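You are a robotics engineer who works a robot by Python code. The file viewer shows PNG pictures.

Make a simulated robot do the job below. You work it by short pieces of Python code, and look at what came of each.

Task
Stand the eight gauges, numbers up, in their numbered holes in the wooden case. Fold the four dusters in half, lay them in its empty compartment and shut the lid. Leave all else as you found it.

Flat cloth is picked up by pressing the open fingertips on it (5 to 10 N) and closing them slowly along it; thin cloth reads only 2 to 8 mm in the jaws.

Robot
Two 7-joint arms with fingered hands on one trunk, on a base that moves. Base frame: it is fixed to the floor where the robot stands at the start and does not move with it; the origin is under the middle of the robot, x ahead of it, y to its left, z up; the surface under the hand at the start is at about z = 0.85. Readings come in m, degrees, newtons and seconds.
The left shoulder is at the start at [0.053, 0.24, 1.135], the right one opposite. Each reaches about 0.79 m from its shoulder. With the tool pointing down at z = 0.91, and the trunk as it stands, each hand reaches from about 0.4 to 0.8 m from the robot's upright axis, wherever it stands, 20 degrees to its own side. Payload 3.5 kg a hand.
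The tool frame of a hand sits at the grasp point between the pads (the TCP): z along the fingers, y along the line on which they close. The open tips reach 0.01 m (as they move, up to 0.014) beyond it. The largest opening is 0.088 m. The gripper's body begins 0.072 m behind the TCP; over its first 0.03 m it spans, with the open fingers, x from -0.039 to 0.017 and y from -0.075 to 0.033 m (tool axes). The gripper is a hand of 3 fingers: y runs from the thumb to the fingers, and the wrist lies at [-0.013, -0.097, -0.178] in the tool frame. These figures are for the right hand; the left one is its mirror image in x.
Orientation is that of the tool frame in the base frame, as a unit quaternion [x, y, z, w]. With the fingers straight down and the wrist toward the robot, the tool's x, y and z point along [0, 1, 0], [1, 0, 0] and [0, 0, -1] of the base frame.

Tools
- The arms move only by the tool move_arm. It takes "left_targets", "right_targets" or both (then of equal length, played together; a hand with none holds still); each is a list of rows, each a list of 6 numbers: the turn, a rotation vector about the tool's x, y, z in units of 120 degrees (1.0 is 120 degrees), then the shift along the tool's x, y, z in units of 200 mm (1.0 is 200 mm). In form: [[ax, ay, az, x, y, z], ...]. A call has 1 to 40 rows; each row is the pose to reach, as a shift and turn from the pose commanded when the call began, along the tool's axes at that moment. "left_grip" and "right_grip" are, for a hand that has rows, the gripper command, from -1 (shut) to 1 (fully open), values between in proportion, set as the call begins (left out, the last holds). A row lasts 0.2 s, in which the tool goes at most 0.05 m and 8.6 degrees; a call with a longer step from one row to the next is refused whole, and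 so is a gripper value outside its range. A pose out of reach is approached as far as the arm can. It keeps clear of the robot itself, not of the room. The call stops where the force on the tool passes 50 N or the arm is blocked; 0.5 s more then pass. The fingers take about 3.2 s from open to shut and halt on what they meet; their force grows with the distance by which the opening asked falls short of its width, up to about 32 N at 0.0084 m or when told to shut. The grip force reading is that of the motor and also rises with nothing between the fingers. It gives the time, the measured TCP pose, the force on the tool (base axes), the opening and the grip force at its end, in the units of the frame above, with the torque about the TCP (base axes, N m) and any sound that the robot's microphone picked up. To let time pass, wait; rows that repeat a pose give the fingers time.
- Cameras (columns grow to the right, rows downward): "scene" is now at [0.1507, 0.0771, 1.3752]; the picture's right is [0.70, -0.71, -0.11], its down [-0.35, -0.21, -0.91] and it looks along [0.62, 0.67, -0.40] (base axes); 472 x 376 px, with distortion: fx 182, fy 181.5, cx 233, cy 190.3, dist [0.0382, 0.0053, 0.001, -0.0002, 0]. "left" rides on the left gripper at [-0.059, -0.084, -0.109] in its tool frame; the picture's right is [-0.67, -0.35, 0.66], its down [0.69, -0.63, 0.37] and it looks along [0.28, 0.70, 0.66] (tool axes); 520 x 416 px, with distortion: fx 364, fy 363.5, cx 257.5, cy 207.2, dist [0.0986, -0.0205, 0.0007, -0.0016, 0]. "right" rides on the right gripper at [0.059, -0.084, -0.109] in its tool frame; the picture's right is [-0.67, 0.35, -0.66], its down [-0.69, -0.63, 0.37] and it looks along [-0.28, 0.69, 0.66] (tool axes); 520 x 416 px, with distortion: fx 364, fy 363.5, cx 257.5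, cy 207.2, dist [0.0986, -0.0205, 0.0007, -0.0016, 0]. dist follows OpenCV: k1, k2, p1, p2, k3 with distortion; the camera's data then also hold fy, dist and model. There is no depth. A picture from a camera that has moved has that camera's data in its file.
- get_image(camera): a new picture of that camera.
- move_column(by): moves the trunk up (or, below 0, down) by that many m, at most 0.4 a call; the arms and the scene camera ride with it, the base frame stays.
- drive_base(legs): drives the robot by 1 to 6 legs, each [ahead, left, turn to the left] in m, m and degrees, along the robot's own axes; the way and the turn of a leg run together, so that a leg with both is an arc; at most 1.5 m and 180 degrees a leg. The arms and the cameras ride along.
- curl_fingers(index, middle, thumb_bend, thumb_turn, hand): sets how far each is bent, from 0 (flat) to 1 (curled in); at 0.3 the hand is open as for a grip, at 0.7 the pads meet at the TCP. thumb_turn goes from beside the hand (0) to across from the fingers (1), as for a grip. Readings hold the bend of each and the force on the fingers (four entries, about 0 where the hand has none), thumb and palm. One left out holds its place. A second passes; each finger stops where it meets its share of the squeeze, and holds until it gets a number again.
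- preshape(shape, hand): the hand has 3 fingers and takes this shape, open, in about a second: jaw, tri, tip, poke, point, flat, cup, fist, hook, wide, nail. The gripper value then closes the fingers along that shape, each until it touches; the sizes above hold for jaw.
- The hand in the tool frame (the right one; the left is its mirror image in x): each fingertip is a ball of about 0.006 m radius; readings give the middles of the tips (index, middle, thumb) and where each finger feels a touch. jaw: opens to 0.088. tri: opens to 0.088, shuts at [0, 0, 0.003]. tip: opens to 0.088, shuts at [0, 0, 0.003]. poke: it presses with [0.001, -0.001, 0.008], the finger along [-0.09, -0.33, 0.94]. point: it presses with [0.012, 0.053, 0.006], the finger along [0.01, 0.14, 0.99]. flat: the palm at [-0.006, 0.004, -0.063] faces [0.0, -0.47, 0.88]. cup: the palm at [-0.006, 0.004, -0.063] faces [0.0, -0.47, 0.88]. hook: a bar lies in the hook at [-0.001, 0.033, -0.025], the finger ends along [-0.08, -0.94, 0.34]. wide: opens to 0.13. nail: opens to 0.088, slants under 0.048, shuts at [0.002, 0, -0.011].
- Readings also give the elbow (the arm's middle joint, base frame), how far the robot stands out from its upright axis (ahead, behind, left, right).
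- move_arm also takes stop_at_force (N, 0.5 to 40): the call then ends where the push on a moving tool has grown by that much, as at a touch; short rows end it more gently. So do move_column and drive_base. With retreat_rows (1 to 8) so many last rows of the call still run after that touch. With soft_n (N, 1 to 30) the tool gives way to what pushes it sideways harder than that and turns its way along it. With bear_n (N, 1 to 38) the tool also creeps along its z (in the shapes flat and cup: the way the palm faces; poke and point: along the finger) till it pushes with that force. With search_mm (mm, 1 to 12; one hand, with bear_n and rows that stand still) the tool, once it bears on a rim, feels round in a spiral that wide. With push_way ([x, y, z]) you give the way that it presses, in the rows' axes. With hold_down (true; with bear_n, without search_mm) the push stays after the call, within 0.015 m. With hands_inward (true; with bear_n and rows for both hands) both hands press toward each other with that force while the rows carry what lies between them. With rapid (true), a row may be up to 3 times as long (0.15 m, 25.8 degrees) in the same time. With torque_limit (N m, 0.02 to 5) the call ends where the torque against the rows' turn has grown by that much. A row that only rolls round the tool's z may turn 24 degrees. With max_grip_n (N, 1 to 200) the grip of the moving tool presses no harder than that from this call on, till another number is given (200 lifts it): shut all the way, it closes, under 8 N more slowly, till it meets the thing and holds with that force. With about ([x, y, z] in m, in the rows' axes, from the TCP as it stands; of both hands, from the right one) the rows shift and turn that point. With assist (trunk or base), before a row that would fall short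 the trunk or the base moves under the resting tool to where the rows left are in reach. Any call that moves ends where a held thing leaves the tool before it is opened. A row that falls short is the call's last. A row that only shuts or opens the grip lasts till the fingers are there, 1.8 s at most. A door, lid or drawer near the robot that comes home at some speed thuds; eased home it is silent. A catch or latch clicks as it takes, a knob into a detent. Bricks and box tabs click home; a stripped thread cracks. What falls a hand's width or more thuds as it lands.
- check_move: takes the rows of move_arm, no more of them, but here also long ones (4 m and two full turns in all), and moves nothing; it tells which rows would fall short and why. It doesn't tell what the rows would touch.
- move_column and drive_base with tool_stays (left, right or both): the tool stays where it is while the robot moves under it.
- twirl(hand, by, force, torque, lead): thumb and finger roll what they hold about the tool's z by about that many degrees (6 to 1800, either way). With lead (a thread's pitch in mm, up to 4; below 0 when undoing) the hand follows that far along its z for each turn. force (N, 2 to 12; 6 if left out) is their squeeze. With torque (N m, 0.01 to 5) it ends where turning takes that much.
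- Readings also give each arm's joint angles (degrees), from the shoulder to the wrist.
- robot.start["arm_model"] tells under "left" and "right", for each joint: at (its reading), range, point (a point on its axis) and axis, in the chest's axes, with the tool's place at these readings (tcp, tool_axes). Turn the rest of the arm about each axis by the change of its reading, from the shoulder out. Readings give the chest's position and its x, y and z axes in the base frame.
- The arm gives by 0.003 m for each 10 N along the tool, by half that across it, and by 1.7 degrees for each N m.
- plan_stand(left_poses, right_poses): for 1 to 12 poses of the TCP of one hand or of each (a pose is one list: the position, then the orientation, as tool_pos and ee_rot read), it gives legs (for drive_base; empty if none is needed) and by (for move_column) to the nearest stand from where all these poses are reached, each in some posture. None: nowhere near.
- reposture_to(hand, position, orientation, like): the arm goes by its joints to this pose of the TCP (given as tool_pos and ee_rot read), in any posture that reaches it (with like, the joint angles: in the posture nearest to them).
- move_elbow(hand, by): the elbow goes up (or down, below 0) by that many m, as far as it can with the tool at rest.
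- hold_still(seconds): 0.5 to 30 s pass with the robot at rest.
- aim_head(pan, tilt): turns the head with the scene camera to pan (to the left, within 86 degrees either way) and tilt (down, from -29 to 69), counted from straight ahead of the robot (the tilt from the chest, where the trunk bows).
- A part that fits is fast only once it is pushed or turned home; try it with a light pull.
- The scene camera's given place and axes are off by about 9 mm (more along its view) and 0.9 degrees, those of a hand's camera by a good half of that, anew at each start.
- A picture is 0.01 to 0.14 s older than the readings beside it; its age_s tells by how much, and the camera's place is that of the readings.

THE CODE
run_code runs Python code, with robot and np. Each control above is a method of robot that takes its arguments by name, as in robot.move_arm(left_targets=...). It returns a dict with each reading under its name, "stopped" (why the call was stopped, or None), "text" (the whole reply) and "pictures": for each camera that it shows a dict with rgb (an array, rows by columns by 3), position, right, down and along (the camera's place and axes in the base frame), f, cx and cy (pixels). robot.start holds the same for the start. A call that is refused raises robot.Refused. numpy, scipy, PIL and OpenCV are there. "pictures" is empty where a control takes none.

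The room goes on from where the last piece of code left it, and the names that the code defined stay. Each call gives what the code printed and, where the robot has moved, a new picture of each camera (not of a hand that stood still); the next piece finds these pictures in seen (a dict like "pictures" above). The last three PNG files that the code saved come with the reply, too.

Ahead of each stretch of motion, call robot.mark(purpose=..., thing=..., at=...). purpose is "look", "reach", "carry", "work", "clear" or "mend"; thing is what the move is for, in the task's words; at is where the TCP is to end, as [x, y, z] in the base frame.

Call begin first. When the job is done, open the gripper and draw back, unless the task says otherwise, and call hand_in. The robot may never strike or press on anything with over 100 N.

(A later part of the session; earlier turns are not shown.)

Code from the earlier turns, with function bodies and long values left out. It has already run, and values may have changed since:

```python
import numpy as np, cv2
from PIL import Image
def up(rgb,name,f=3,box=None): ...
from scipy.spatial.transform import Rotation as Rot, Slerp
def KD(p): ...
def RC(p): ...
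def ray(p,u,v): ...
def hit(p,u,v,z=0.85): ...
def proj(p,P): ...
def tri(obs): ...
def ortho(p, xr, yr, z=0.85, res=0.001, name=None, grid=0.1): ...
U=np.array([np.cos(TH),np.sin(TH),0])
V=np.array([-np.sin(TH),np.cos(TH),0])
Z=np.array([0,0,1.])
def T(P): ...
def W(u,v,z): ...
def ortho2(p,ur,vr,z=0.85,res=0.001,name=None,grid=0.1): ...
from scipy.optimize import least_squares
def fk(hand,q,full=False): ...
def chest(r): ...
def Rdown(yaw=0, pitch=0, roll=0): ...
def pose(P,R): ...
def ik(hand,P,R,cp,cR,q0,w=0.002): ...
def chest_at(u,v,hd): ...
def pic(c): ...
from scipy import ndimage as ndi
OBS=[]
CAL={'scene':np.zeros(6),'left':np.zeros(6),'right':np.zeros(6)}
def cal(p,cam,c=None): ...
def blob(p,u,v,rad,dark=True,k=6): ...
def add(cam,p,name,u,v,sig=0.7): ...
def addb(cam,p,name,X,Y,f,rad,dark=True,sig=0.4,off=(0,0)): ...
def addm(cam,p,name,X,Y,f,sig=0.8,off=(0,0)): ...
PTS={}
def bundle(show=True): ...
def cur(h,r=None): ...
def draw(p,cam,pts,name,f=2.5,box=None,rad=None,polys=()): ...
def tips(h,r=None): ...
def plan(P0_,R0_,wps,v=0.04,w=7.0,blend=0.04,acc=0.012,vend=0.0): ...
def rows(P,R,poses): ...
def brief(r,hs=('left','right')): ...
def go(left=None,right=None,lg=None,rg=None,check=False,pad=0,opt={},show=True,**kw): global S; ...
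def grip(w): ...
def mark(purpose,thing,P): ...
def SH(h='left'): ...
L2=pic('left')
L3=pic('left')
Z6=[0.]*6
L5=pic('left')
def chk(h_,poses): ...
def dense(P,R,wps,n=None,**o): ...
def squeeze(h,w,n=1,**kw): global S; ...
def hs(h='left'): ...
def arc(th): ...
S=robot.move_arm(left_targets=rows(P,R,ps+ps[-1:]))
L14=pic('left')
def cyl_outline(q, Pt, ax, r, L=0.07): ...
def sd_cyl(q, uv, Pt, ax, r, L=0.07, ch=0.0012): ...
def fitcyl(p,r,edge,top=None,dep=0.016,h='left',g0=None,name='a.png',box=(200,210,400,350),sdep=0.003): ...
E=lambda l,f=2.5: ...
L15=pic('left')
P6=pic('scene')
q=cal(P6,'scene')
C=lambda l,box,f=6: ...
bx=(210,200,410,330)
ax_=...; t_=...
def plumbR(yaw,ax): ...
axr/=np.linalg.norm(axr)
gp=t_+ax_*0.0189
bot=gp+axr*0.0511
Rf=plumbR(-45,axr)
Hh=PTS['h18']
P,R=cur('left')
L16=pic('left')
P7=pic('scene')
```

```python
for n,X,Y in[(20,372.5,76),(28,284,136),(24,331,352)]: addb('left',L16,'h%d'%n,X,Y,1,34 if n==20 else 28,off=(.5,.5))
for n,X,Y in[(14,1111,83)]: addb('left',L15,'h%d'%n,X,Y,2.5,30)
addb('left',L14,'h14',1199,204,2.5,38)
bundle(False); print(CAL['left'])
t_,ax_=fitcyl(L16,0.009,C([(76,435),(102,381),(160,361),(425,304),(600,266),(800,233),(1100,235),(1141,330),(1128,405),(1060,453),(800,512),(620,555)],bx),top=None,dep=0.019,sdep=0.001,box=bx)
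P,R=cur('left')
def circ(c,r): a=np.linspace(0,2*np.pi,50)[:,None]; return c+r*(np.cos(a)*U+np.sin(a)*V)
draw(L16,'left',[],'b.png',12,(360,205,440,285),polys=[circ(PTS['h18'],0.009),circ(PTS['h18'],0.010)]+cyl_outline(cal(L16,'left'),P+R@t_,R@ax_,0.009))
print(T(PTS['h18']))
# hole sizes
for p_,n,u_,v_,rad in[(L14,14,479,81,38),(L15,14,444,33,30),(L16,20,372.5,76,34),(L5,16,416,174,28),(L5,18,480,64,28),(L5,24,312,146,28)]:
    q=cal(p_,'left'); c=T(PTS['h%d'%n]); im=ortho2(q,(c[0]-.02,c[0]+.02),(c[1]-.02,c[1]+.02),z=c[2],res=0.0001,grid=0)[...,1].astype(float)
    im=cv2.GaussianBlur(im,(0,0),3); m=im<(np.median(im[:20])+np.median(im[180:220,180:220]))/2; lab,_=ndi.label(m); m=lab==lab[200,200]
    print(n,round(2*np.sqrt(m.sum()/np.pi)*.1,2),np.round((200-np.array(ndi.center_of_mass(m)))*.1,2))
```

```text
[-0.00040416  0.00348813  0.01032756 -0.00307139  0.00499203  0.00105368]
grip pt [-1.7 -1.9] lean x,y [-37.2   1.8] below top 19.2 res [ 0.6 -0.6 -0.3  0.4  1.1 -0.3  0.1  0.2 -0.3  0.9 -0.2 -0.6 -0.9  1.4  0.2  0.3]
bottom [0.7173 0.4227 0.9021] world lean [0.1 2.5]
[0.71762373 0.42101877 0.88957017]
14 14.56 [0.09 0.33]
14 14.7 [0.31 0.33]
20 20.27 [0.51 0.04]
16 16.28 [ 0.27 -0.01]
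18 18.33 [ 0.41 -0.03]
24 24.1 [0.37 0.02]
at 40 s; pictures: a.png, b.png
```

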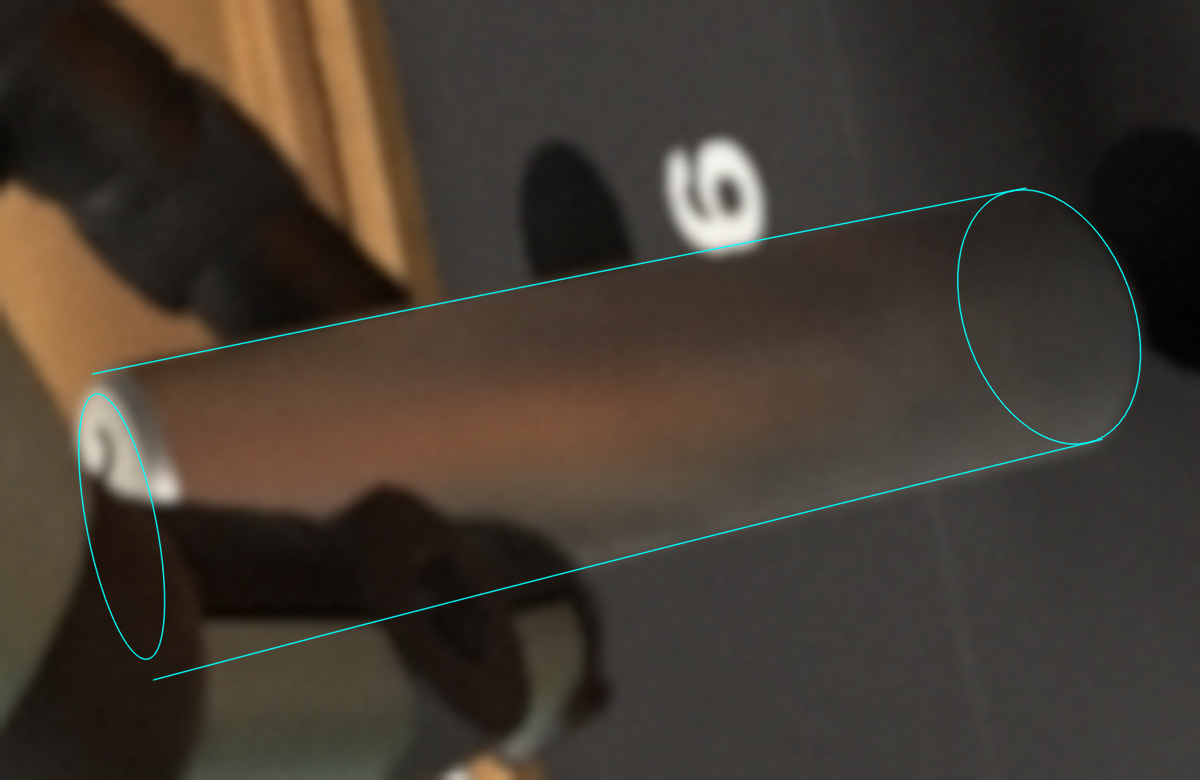

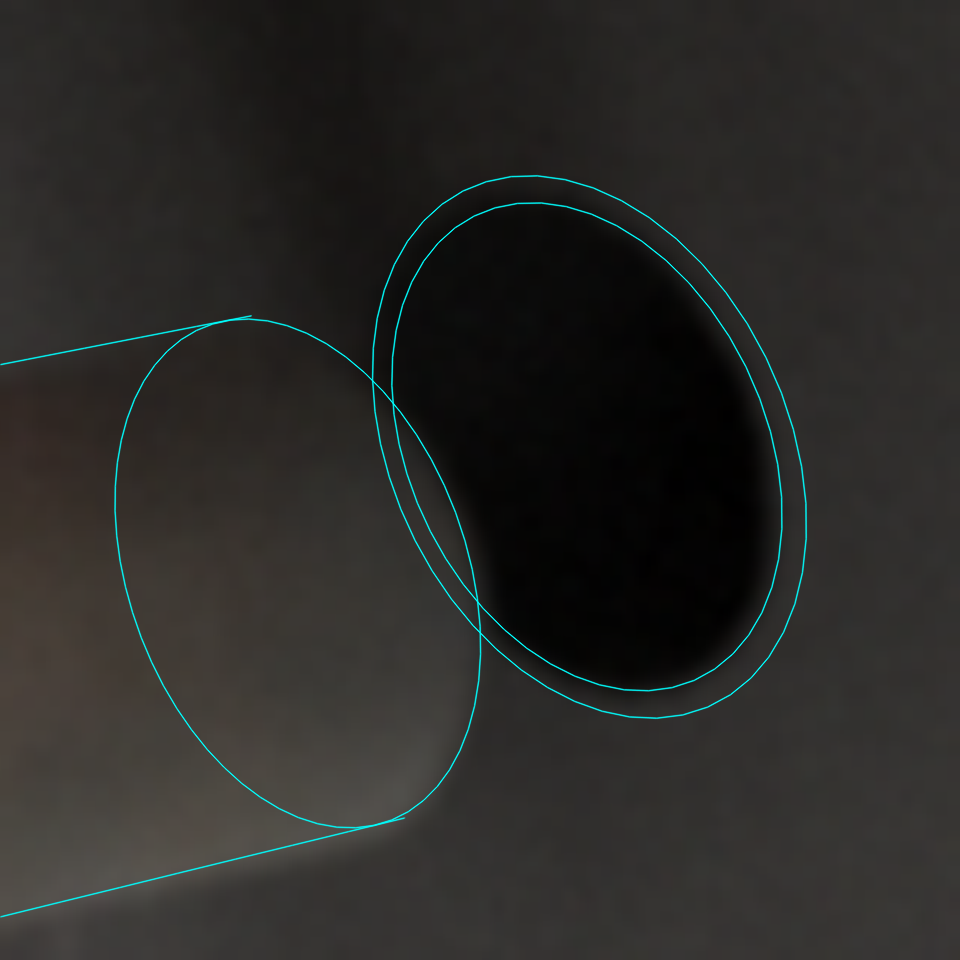

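```python
HO=U*0.0003
bot=t_+ax_*0.07
Rf=plumbR(-45,ax_); Hh=PTS['h18']+HO
go(left=[(Hh+Z*0.005-Rf@bot,Rf),(Hh-Z*0.004-Rf@bot,None,0.003)],opt=dict(v=0.005,w=2,acc=0.003,blend=0.003),pad=1); hs()
L17=pic('left'); P,R=cur('left'); print('bottom',T(P+R@bot))
draw(L17,'left',[],'b.png',6,(220,200,440,330),polys=[circ(PTS['h18'],0.0093)]+cyl_outline(cal(L17,'left'),P+R@t_,R@ax_,0.009)[:3])
```

```text
t 41.7 stopped None base [-0.0961, 0.4523, -0.0] chest [-0.0784, 0.4507, 1.1406]
left [0.7189 0.4196 0.939 ] ypr [-40.4  14.8  34.6] F [0.1 0.3 0.1] M [0.14, -0.19, -0.09] w 0.0096 g 9.0 ff [9.7, 0.0, 0.0, 0.0, 9.6, 0.0] q [63, 46, -47, 102, 58, -108, 55] elb [0.52 0.69 1.04]
>> ["left joints allow a turn about the tool's z of: [130.0, -130.0]"]
[[0.0001, 0.0095, 0.0031], [0.0064, -0.0026, -0.0481], [-0.0017, -0.0152, 0.0031]] [[-0.0016, 0.0066, 0.003], None, [-0.001, -0.0112, 0.0028]] [0.65, 1.0, 0.66, 1.0]
bottom [0.71782385 0.42145669 0.88472874]
at 42 s; pictures: scene, left, b.png
```

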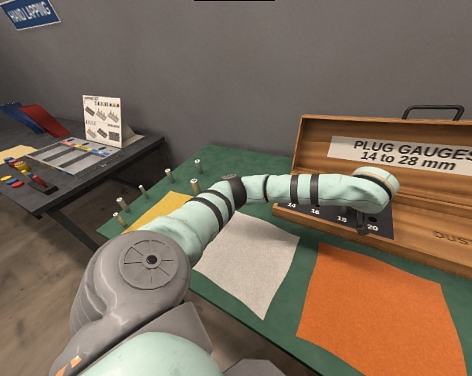

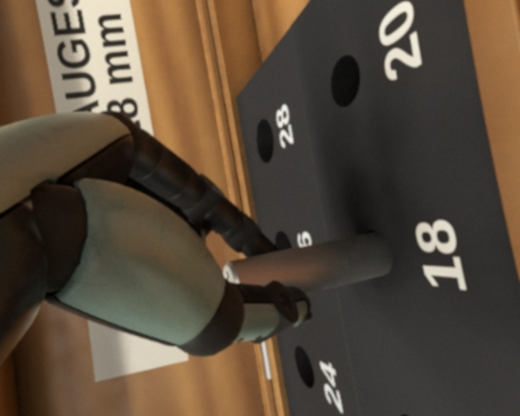

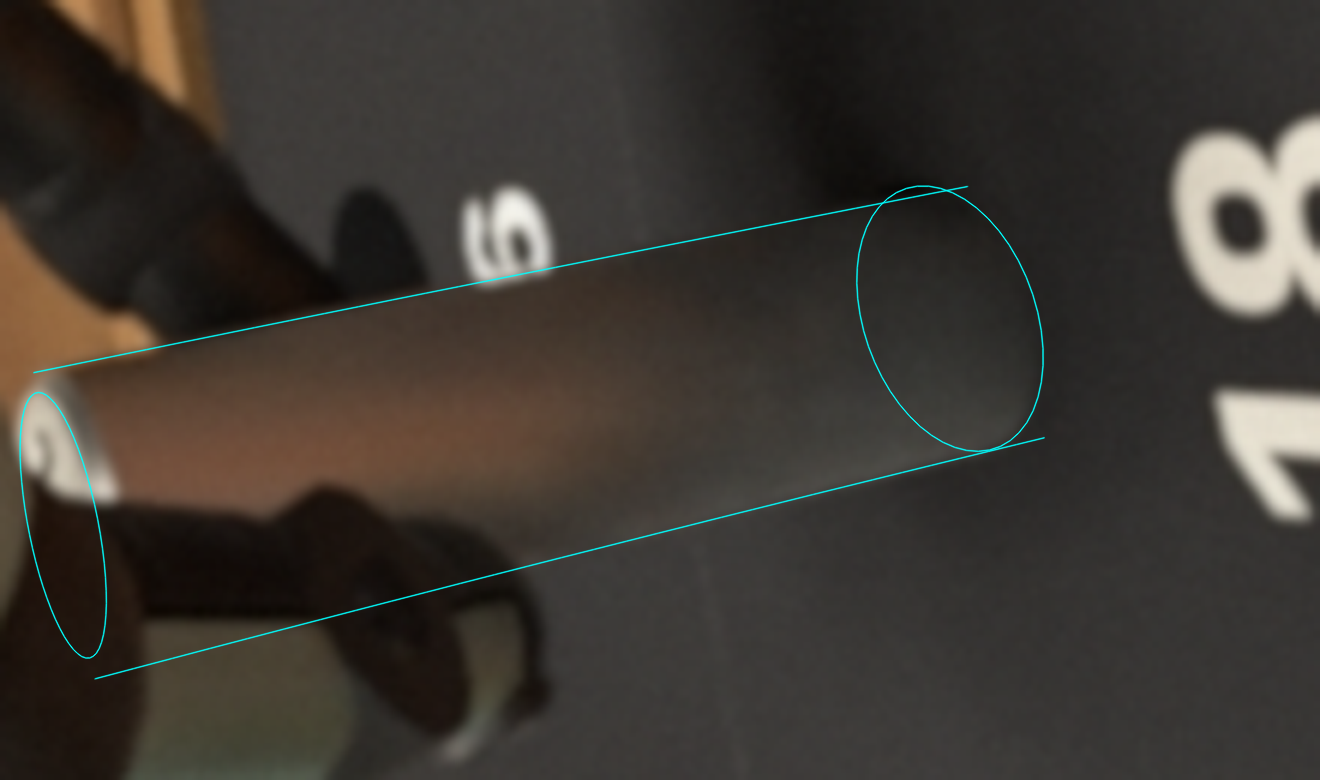

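```python
P,R=cur('left')
go(left=[(P-Z*0.028,None)],opt=dict(v=0.005,acc=0.004),stop_at_force=5); hs()
L18=pic('left'); P,R=cur('left'); print('bottom',T(P+R@bot))
draw(L18,'left',[],'b.png',6,(220,200,440,330),polys=[circ(PTS['h18'],0.0093)]+cyl_outline(cal(L18,'left'),P+R@t_,R@ax_,0.009)[:3])
```

```text
t 43.8 stopped stopped in row 7 (left hand): the force on the tool changed by as much as was asked; the commanded pose now lies on the row's line, as far along as the tool got base [-0.0961, 0.4523, -0.0] chest [-0.0786, 0.4507, 1.1406]
left [0.719  0.419  0.9159] ypr [-40.4  14.8  34.6] F [ 0.1  0.1 -0.2] M [-0.16, 0.05, 0.08] w 0.0099 g 9.1 ff [9.5, 0.0, 0.0, 0.0, 9.7, 0.0] q [61, 45, -49, 101, 54, -105, 55] elb [0.52 0.69 1.03]
>> ["left joints allow a turn about the tool's z of: [130.0, -130.0]", "stopped in row 7 (left hand): the force on the tool changed by as much as was asked; the commanded pose now lies on the row's line, as far along as the tool got"]
[[0.0001, 0.0095, 0.0031], [0.0064, -0.0026, -0.0481], [-0.0017, -0.0152, 0.0031]] [[-0.0008, 0.0075, 0.0029], None, [-0.0003, -0.0108, 0.0027]] [0.65, 1.0, 0.66, 1.0]
bottom [0.71791168 0.42088024 0.86162874]
at 44 s; pictures: scene, left, b.png
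```

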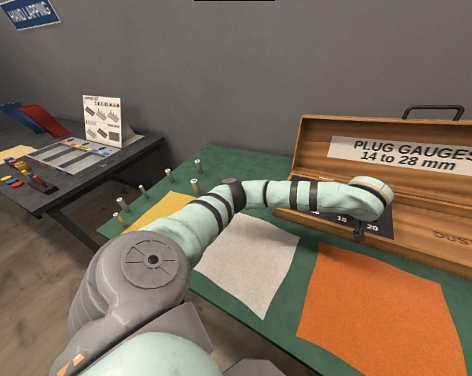

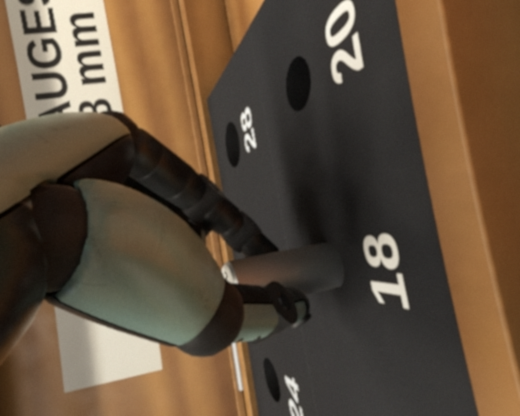

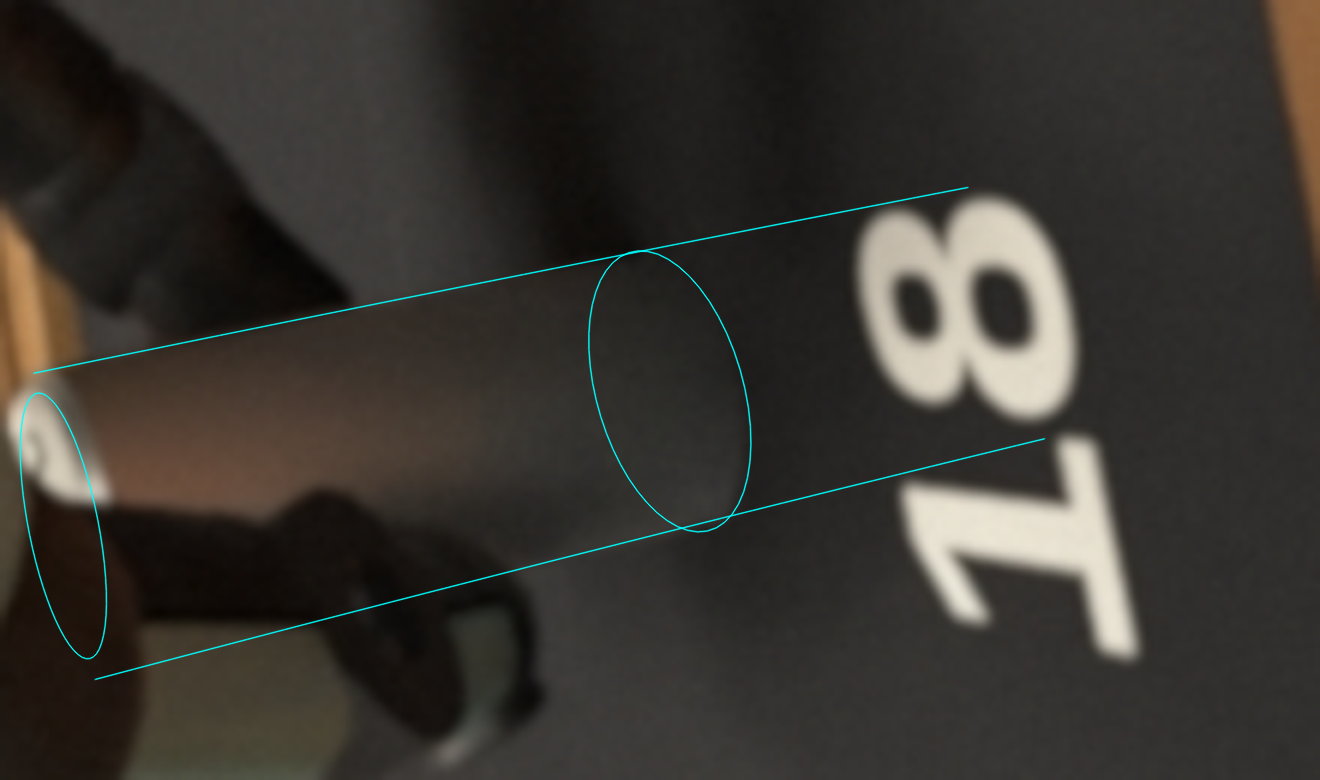

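```python
def release(d,h='left'):
    global S
    S=robot.move_arm(**{h+'_targets':[Z6],h+'_grip':grip(d+0.022)})
def gpos(n): return PTS[n] if n in PTS else [hit(cal(o[1],o[0]),o[3],o[4],0.9187) for o in OBS if o[2]==n][0]
P7=pic('scene'); up(P7['rgb'],'c.png',10,(100,145,230,240))
GOFF=np.array([-0.0007,-0.001,0])
P,R=cur('left'); g=gpos('g22'); Rg=Rdown(-25)
wp=[(P+Z*0.055,None,0.025),(np.r_[g[:2],0.99]-Rg@GOFF,Rg),(np.r_[g[:2],0.955]-Rg@GOFF,None,0.025)]
go(left=wp+[(np.r_[g[:2],0.905],None)],check=True)
mark('clear','gauge 18',P+Z*0.055)
release(0.018)
mark('reach','gauge 22',np.r_[g[:2],0.905])
go(left=wp,lg=grip(0.044),pad=1); hs()
L19=pic('left'); draw(L19,'left',[],'a.png',2.5,polys=[circ(g,0.0098)])
```

```text
18 rows every row is in reach
left fingertips at the last pose, as now bent (base frame): [[0.203, 0.924, 0.901], [0.192, 0.931, 0.954], [0.178, 0.924, 0.901]]
t 49.6 stopped None base [-0.0961, 0.4523, -0.0] chest [-0.0805, 0.4517, 1.1405]
left [0.5308 0.7817 0.9549] ypr [-25.1   0.1   0. ] F [-0.6  0.  -0.8] M [-0.22, -0.05, 0.25] w 0.0437 g 0.1 ff [0.0, 0.1, 0.0, 0.0, 0.0, 0.0] q [-29, 54, 53, 132, 104, -93, 31] elb [0.2  0.94 1.02]
>> ["left joints allow a turn about the tool's z of: [90.0, -90.0]"]
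[[0.0, 0.0281, 0.0029], [0.0076, -0.0029, -0.0397], [-0.0003, -0.0275, 0.0026]] None [0.49, 0.93, 0.5, 1.0]
at 50 s; pictures: scene, left, c.png, a.png
```

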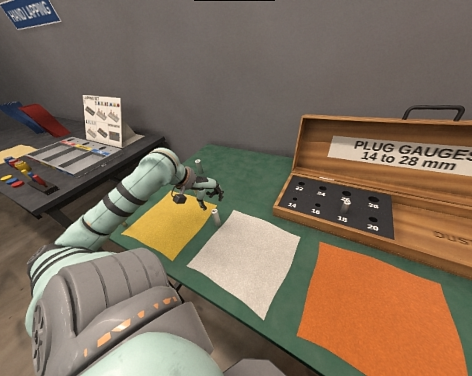

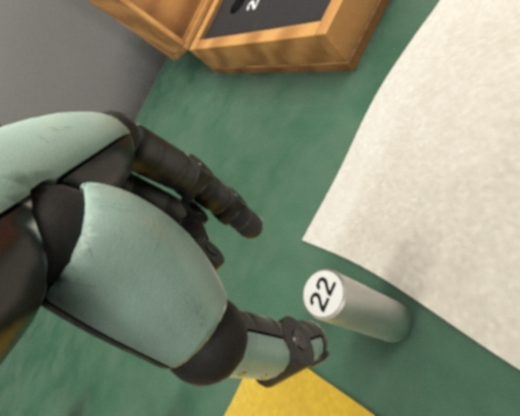

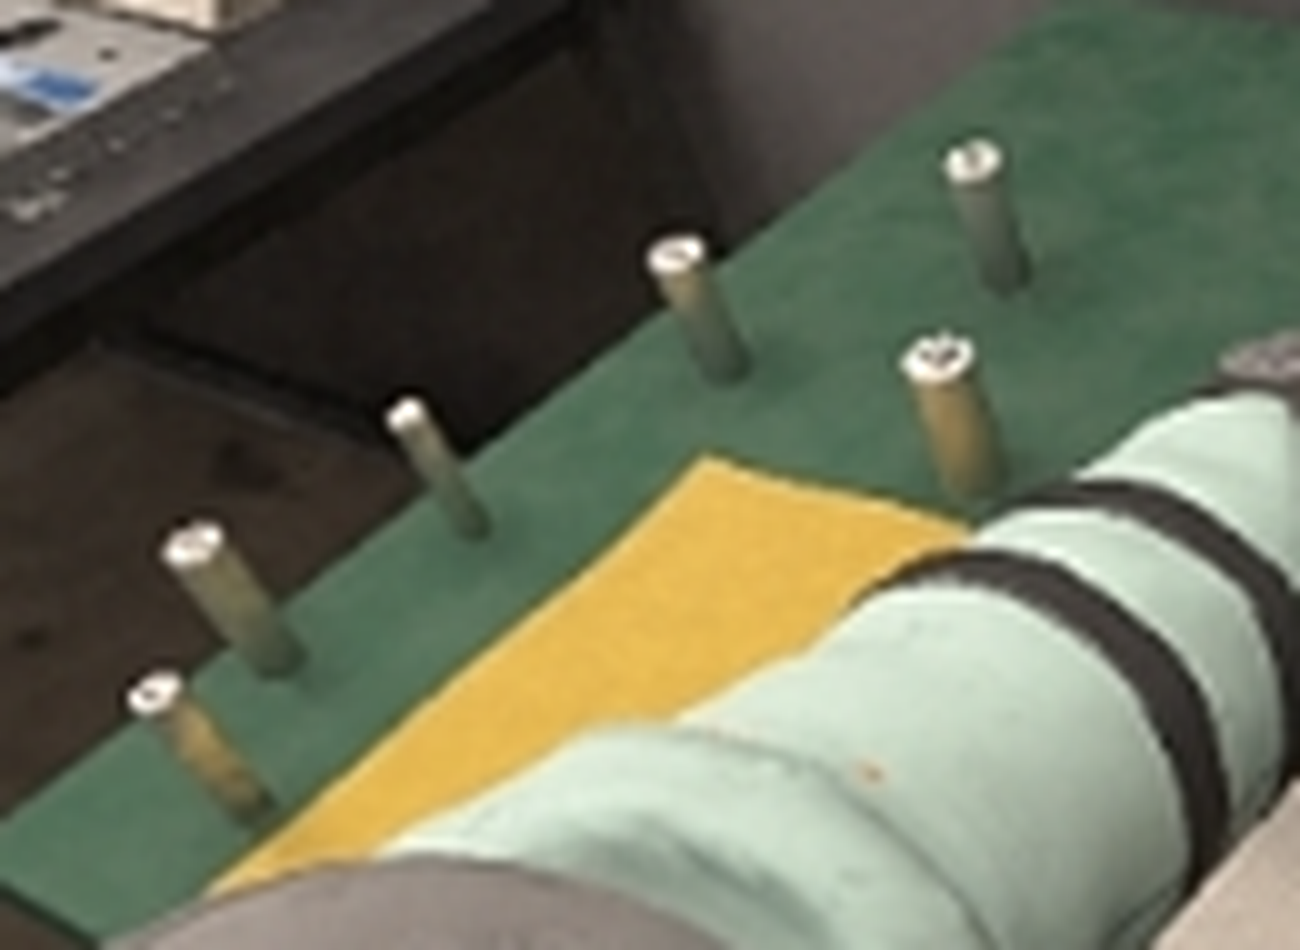

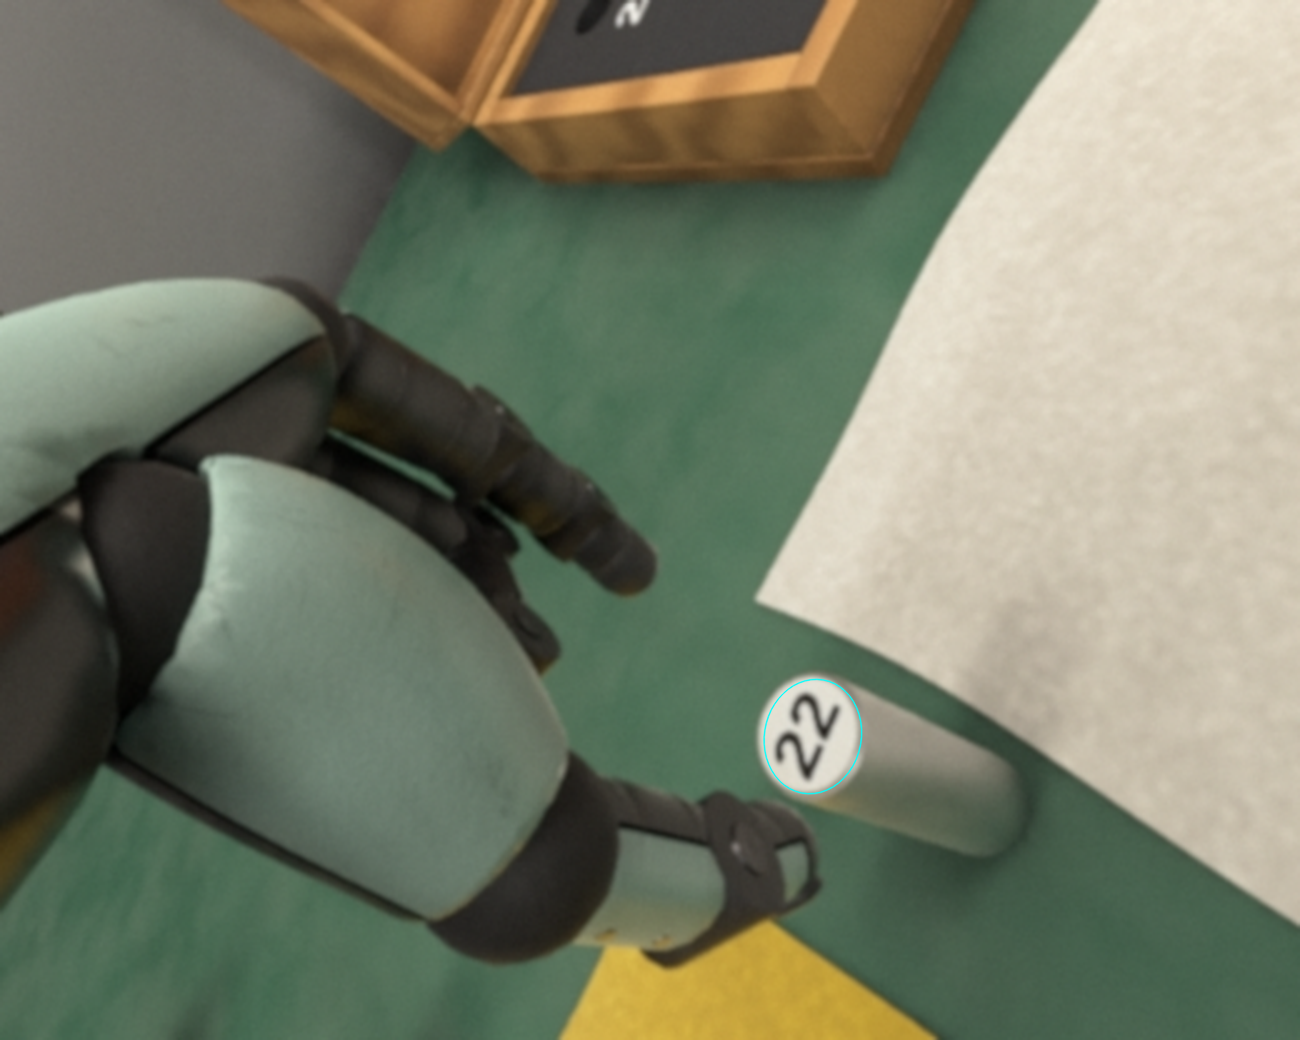

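```python
def lin(p):
    a=(np.asarray(p['rgb']).astype(np.float32)/255)**2.2
    return a
def edges(p,q,Pt,ax,r,parts,sr=4):
    """look for edges along the outline's normals; gives [(uv,kind,strength)]"""
    img=cv2.GaussianBlur(np.asarray(p['rgb']).astype(np.float32),(0,0),0.6); li=lin(p)
    ol=cyl_outline(q,Pt,ax,r); out=[]
    uv=[proj(q,o) for o in ol]; cen=proj(q,Pt+ax*0.035)[0]; dirn=proj(q,Pt+ax*0.06)[0]-proj(q,Pt)[0]; dirn/=np.linalg.norm(dirn)
    upper=0 if uv[0][15,1]<uv[1][15,1] else 1
    S_=[]
    for k,key in((upper,'up'),(1-upper,'lo')):
        tg=uv[k][-1]-uv[k][0]; tg/=np.linalg.norm(tg); n=np.array([-tg[1],tg[0]])
        for i,t in enumerate(np.linspace(0,70,30)):
            if any(a<=t<=b for a,b in parts.get(key,[])): S_.append((uv[k][i],n,tg,'s'))
    for k,key in((3,'bot'),(2,'top')):
        if key not in parts: continue
        c=uv[k][:-1].mean(0)
        for i in range(0,59,2):
            tg=uv[k][(i+1)%59]-uv[k][i-1 if i else 58]; tg/=np.linalg.norm(tg); n=np.array([-tg[1],tg[0]]); n*=np.sign(n@(uv[k][i]-c))
            if key=='bot' and n@dirn>0.3: S_.append((uv[k][i],n,tg,'s'))
            if key=='top' and n@dirn<-0.3 and uv[k][i][1]<c[1]+parts['top']: S_.append((uv[k][i],n,tg,'t'))
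    ts=np.arange(-sr-1.5,sr+1.51,0.25)
    for c,n,tg,kind in S_:
        XY=(c+ts[:,None,None]*n+np.arange(-2,3)[None,:,None]*tg*0.8).astype(np.float32)
        pr=cv2.remap(img,XY[...,0],XY[...,1],cv2.INTER_LINEAR).mean(1)
        g=np.linalg.norm(pr[12:]-pr[:-12],axis=1); i=int(np.argmax(g*np.exp(-(ts[6:-6]/(sr*1.5))**2)))
        if g[i]>5 and 0<i<len(g)-1: out.append((c+n*ts[6+i],kind,g[i]))
    return out
def autofit(p,r,Pt,ax,held,h='left',name='a.png',box=None,sd=(0.001,0.001,0.002,0.05,0.05),parts=None):
    q=cal(p,h); ax=np.array(ax)/np.linalg.norm(ax); R=cur(h)[1]
    parts=parts or (dict(up=[(30,66)],lo=[(42,66)],bot=1,top=-3) if held else dict(up=[(6,66)],lo=[(6,66)],bot=1,top=99))
    G=Pt+ax*0.016
    def un(x):
        a=ax+R[:,0]*x[3]+R[:,1]*x[4]; a/=np.linalg.norm(a); return G+R@x[:3]-a*0.016,a
    x=np.zeros(5)
    for sr in(5,3,2):
        ed=edges(p,q,*un(x),r,parts,sr)
        o_=q['position']; ds=np.array([ray(q,*e[0]) for e in ed]); w=np.array([min(1,e[2]/20) for e in ed])
        def f(x):
            P_,a=un(x); t=((P_+a*0.035-o_)@ds.T)[:,None]+np.linspace(-0.045,0.045,901)
            X=o_+t[...,None]*ds[:,None]-P_; s_=X@a; A=np.linalg.norm(X-s_[...,None]*a,axis=2)-r; Bv=np.abs(s_-0.035)-0.035
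            d=np.maximum(np.maximum(A,Bv),(A+Bv+0.0012)/np.sqrt(2)).min(1)
            return np.r_[d*w/0.0004,x/np.array(sd)]
        x=least_squares(f,x,loss='cauchy',jac=lambda x:np.stack([(f(x+e)-f(x-e))/(2*np.linalg.norm(e)) for e in np.diag([1e-4,1e-4,1e-4,2e-3,2e-3])],1),x_scale=[.001,.001,.001,.02,.02],max_nfev=25).x
    P_,a=un(x); res=f(x)[:-5]
    print('shift',np.round(x[:3]*1000,1),'tilt',np.round(np.degrees(x[3:]),1),'n',len(ed),'med res',round(float(np.median(np.abs(res))),2),'top',np.round(T(P_),4),'bottom',np.round(T(P_+a*.07),4),'lean',np.round(np.degrees(T(a)[:2]),1))
    if name:
        c=proj(q,P_+a*0.035)[0]; box=box or (int(c[0]-100),int(c[1]-65),int(c[0]+100),int(c[1]+65))
        draw(p,h,[],name,5,box,polys=cyl_outline(q,P_,a,r)); im=np.array(Image.open(name))
        for e in ed: cv2.circle(im,(int((e[0][0]+.5-box[0])*5),int((e[0][1]+.5-box[1])*5)),2,(255,0,0),-1)
        Image.fromarray(im).save(name)
    return P_,a
def standing(p,d,g,name='a.png'):
    return autofit(p,d/2,np.r_[g[:2],0.920],-Z,False,name=name,sd=(0.005,0.005,0.0002,0.002,0.002))[0]
g=standing(L19,0.022,g); print(T(gpos('g22')))
print(T(standing(L3,0.018,PTS['g18'],None)),T(standing(L2,0.018,PTS['g18'],None)))
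```

```text
shift [-0.4 -0.6 -0. ] tilt [-0. -0.] n 74 med res 0.06 top [0.5286 0.7808 0.92  ] bottom [0.5286 0.7808 0.85  ] lean [-0. -0.]
[0.52930957 0.78092172 0.91871791]
shift [-0.3 -0.  -0. ] tilt [-0.  0.] n 74 med res 0.17 top [0.6571 0.7575 0.92  ] bottom [0.6571 0.7574 0.85  ] lean [ 0. -0.]
shift [-0.7 -0.6 -0. ] tilt [-0.1 -0. ] n 75 med res 0.13 top [0.6565 0.7573 0.92  ] bottom [0.6565 0.7573 0.85  ] lean [-0. -0.]
[0.65712566 0.75745619 0.9200221 ] [0.65650401 0.75733536 0.92002755]
at 50 s; pictures: a.png
```

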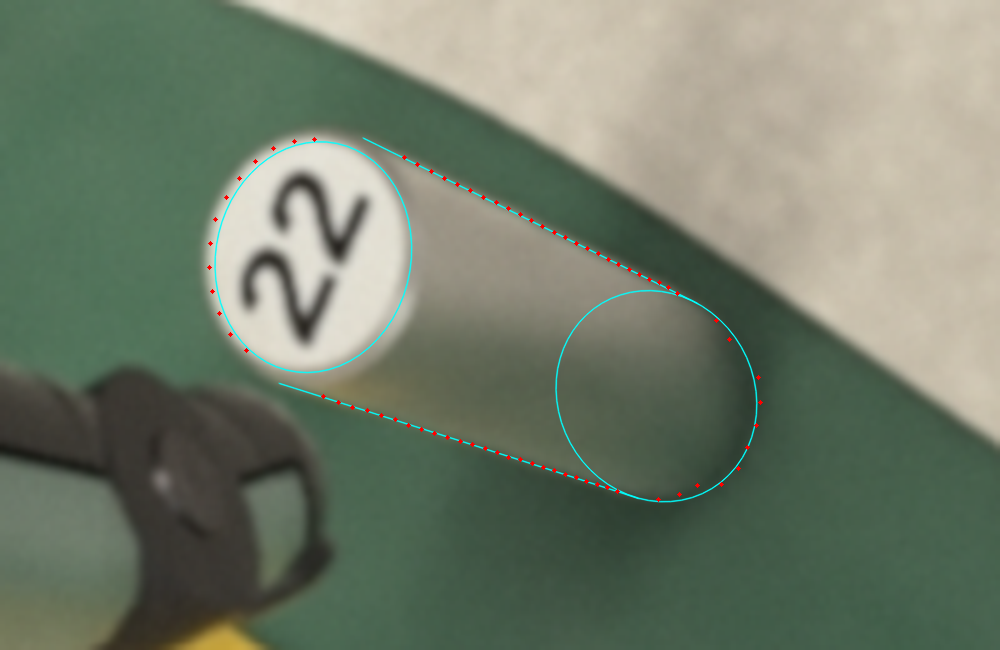

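```python
def pinch(g,d,Rg,F=10,zg=0.904):
    global S
    go(left=[(np.r_[g[:2],zg]-Rg@GOFF,Rg)],opt=dict(v=0.02,acc=0.008),lg=grip(d+0.012),pad=1,show=False)
    P,R=cur('left'); print('gauge in tool',np.round(R.T@(g-P)*1000,1),S['left_fingertips'])
    squeeze('left',0.0,max_grip_n=F)
    p=pic('left'); Pt,a=autofit(p,d/2,g,-Z,True,sd=(0.002,0.002,0.0003,0.04,0.04)); P,R=cur('left')
    t,ax=R.T@(Pt-P),R.T@a; print('at tips',np.round((t+ax*(0.003-t[2])/ax[2])*1000,1))
    return t,ax
t_,ax_=pinch(g,0.022,Rg)
```

```text
gauge in tool [  0.2  -1.5 -15.6] [[-0.0007, 0.0232, 0.0027], [0.007, -0.0029, -0.0385], [0.0003, -0.0244, 0.0023]]
t 52.5 stopped None base [-0.0961, 0.4523, -0.0] chest [-0.0805, 0.4517, 1.1402]
left [0.5296 0.7804 0.9044] ypr [-25.1   0.1   0. ] F [-0.8  0.5 -1.7] M [-0.23, 0.24, 0.2] w 0.0195 g 10.3 ff [7.9, 0.0, 0.1, 0.1, 8.3, 0.1] q [-27, 47, 45, 132, 95, -91, 26] elb [0.19 0.92 0.98]
>> ["left joints allow a turn about the tool's z of: [270.0, -80.0]"]
[[0.0001, 0.015, 0.0028], [0.0065, -0.0027, -0.0451], [0.0003, -0.0134, 0.0023]] [[-0.0001, 0.0113, 0.0028], None, [-0.0011, -0.0099, 0.0017]] [0.62, 0.97, 0.63, 1.0]
shift [-1.5 -1.4  0.1] tilt [1.5 1.7] n 42 med res 0.12 top [0.5261 0.7799 0.9199] bottom [0.5287 0.7807 0.85  ] lean [2.2 0.7]
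at tips [-1.5 -2.5  3. ]
at 53 s; pictures: scene, left, a.png
```

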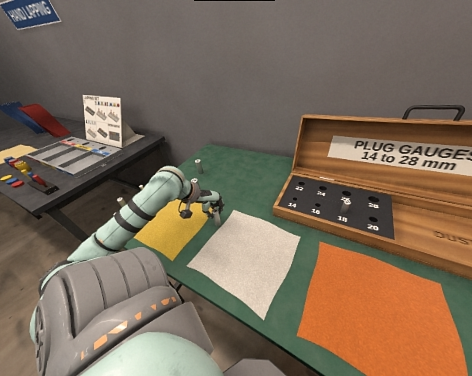

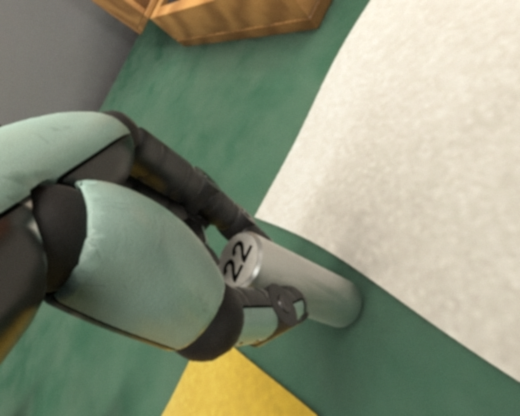

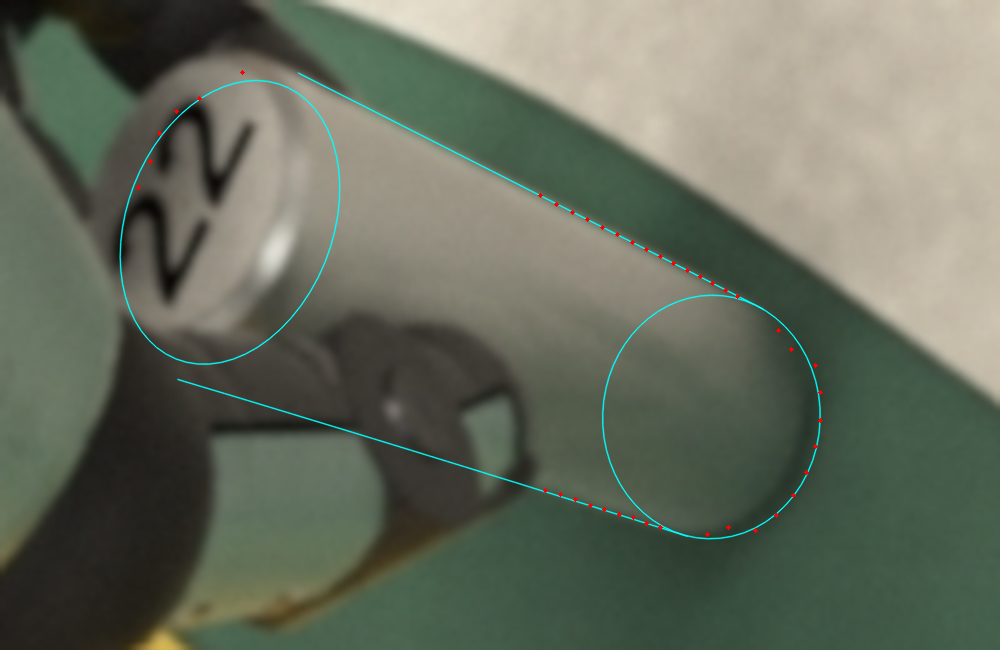

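```python
def inhand(d,t,ax,name='a.png',sd=(0.0008,0.0008,0.0006,0.05,0.03)):
    P,R=cur('left'); tc=np.array(S['left_fingertips']); m=(tc[0]+tc[2])/2
    t=t+np.r_[m[:2]-(t+ax*(0.003-t[2])/ax[2])[:2],0]
    Pt,a=autofit(pic('left'),d/2,P+R@t,R@ax,True,sd=sd,name=name,parts=dict(up=[(22,66)],lo=[(46,66)],bot=1))
    t,ax=R.T@(Pt-P),R.T@a; print('at tips',np.round((t+ax*(0.003-t[2])/ax[2])*1000,1),'axis',np.round(np.degrees(ax[:2]),1))
    return t,ax
GOFF=np.array([-0.0003,0.0,0])
t_,ax_=inhand(0.022,t_,np.array([0,0,1.]),'b.png')
P,R=cur('left'); mark('carry','gauge 22',PTS['h22']+Z*0.027)
go(left=[(P+Z*0.012,None)],opt=dict(v=0.006,acc=0.004),pad=2); hs()
t_,ax_=inhand(0.022,t_,ax_)
```

```text
shift [-0.2 -0.1 -0.2] tilt [ 1.  -0.3] n 38 med res 0.26 top [0.5303 0.7798 0.9201] bottom [0.5304 0.7811 0.8501] lean [0.1 1.1]
at tips [0.  0.7 3. ] axis [ 1.  -0.3]
t 53.8 stopped None base [-0.0961, 0.4523, -0.0] chest [-0.0803, 0.4519, 1.1402]
left [0.5298 0.7804 0.9164] ypr [-25.1   0.1   0. ] F [-0.2  0.6 -4.8] M [-0.31, 0.02, -0.06] w 0.0192 g 10.4 ff [8.0, 0.1, 0.1, 0.0, 7.9, 0.0] q [-28, 49, 47, 132, 97, -91, 27] elb [0.19 0.92 0.99]
>> ["left joints allow a turn about the tool's z of: [110.0, -80.0]"]
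[[0.0001, 0.015, 0.0028], [0.007, -0.0018, -0.0486], [0.0003, -0.0134, 0.0023]] [[0.0003, 0.0124, 0.0031], None, [-0.0004, -0.01, 0.002]] [0.62, 1.0, 0.63, 1.0]
shift [ 0.  -0.1 -0.2] tilt [-1.3  0.2] n 38 med res 0.12 top [0.5306 0.7803 0.9324] bottom [0.5303 0.7802 0.8624] lean [-0.2 -0.1]
at tips [0.2 0.7 3. ] axis [-0.3 -0.1]
at 54 s; pictures: scene, left, b.png, a.png
```

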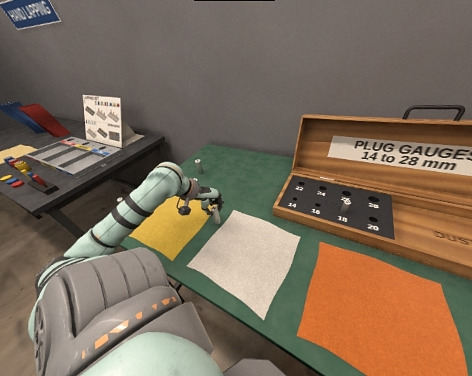

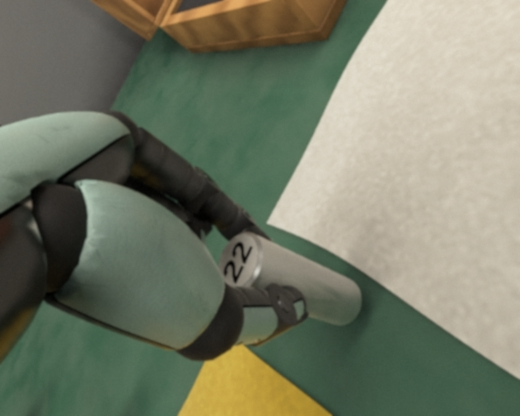

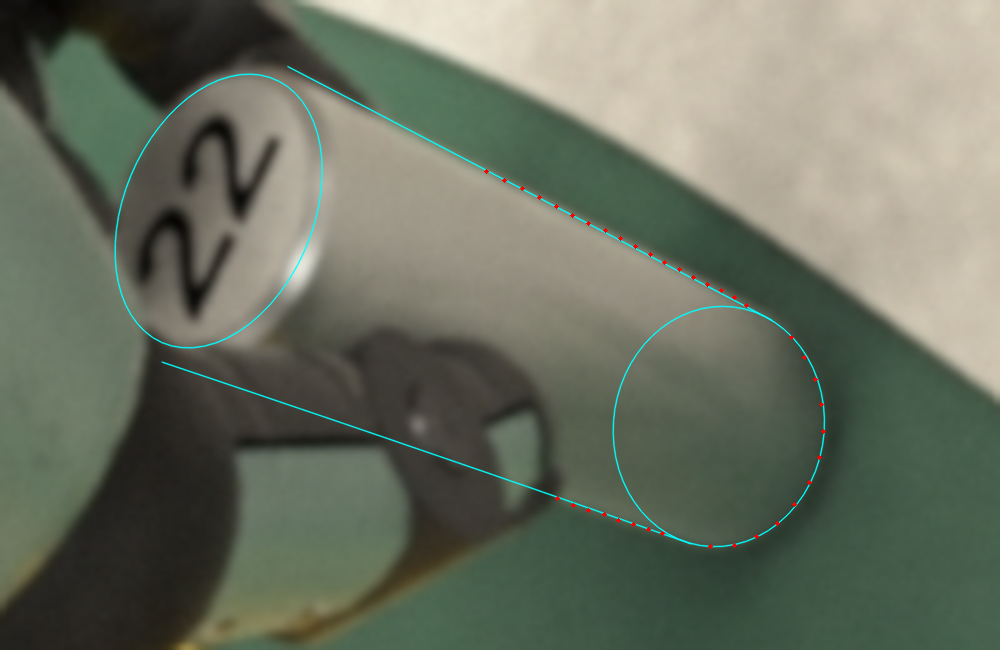

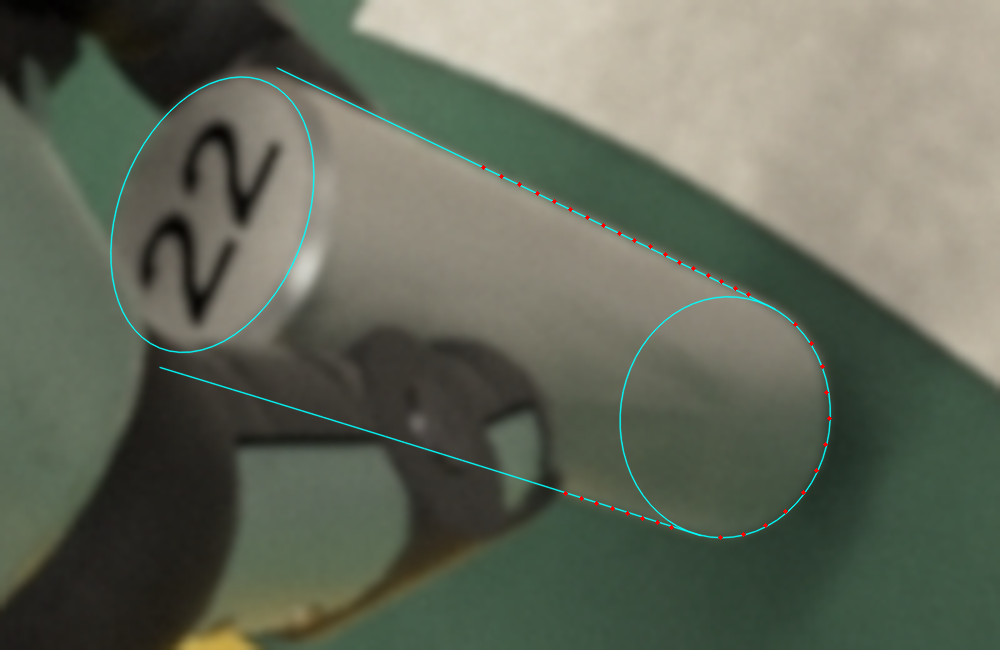

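```python
def over(n,yaw,clear=0.03,via=(),v=0.035):
    global t_,ax_
    P,R=cur('left'); bot=t_+ax_*0.07; Rf=plumbR(yaw,ax_); Hh=PTS['h%d'%n]+HO
    zc=Hh[2]+clear+bot[2]
    wp=[(np.r_[P[:2],zc],None,0.025)]+[(W(a,b,zc),Rdown(c)) for a,b,c in via]+[(Hh+Z*clear-Rf@bot,Rf),(Hh+Z*0.009-Rf@bot,None,0.012)]
    go(left=wp,opt=dict(v=v,w=6,acc=0.009,blend=0.025),pad=1); hs()
    if S['stopped']: return
    t_,ax_=inhand(n/1000,t_,ax_); p=pic('left'); P,R=cur('left')
    print('bottom - hole',np.round(T(P+R@(t_+ax_*0.07)-Hh)*1000,1))
    draw(p,'left',[],'b.png',2.5,polys=[circ(PTS['h%d'%k]+HO,k/2000+0.0003) for k in range(14,30,2)])
over(22,-20)
```

```text
t 57.6 stopped None base [-0.0961, 0.4523, -0.0] chest [-0.0785, 0.4516, 1.1411]
left [0.808  0.571  0.9532] ypr [-19.9  -0.1   0.3] F [-0.1  0.  -3. ] M [-0.14, 0.15, 0.27] w 0.0192 g 10.3 ff [8.1, 0.0, 0.1, 0.0, 7.9, 0.1] q [52, 60, -22, 82, 79, -87, 48] elb [0.5  0.78 1.06]
>> ["left joints allow a turn about the tool's z of: [70.0, -110.0]"]
[[0.0001, 0.015, 0.0028], [0.007, -0.0018, -0.0486], [0.0003, -0.0134, 0.0023]] [[0.0005, 0.012, 0.0032], None, [0.0001, -0.0095, 0.002]] [0.62, 1.0, 0.63, 1.0]
shift [ 0.3 -0.1 -0.1] tilt [-0.4  0.2] n 38 med res 0.22 top [0.8088 0.5714 0.9693] bottom [0.809  0.5707 0.8993] lean [ 0.2 -0.5]
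at tips [0.5 0.7 3. ] axis [-0.7  0.1]
bottom - hole [1.  0.5 9.7]
at 58 s; pictures: scene, left, a.png, b.png
```

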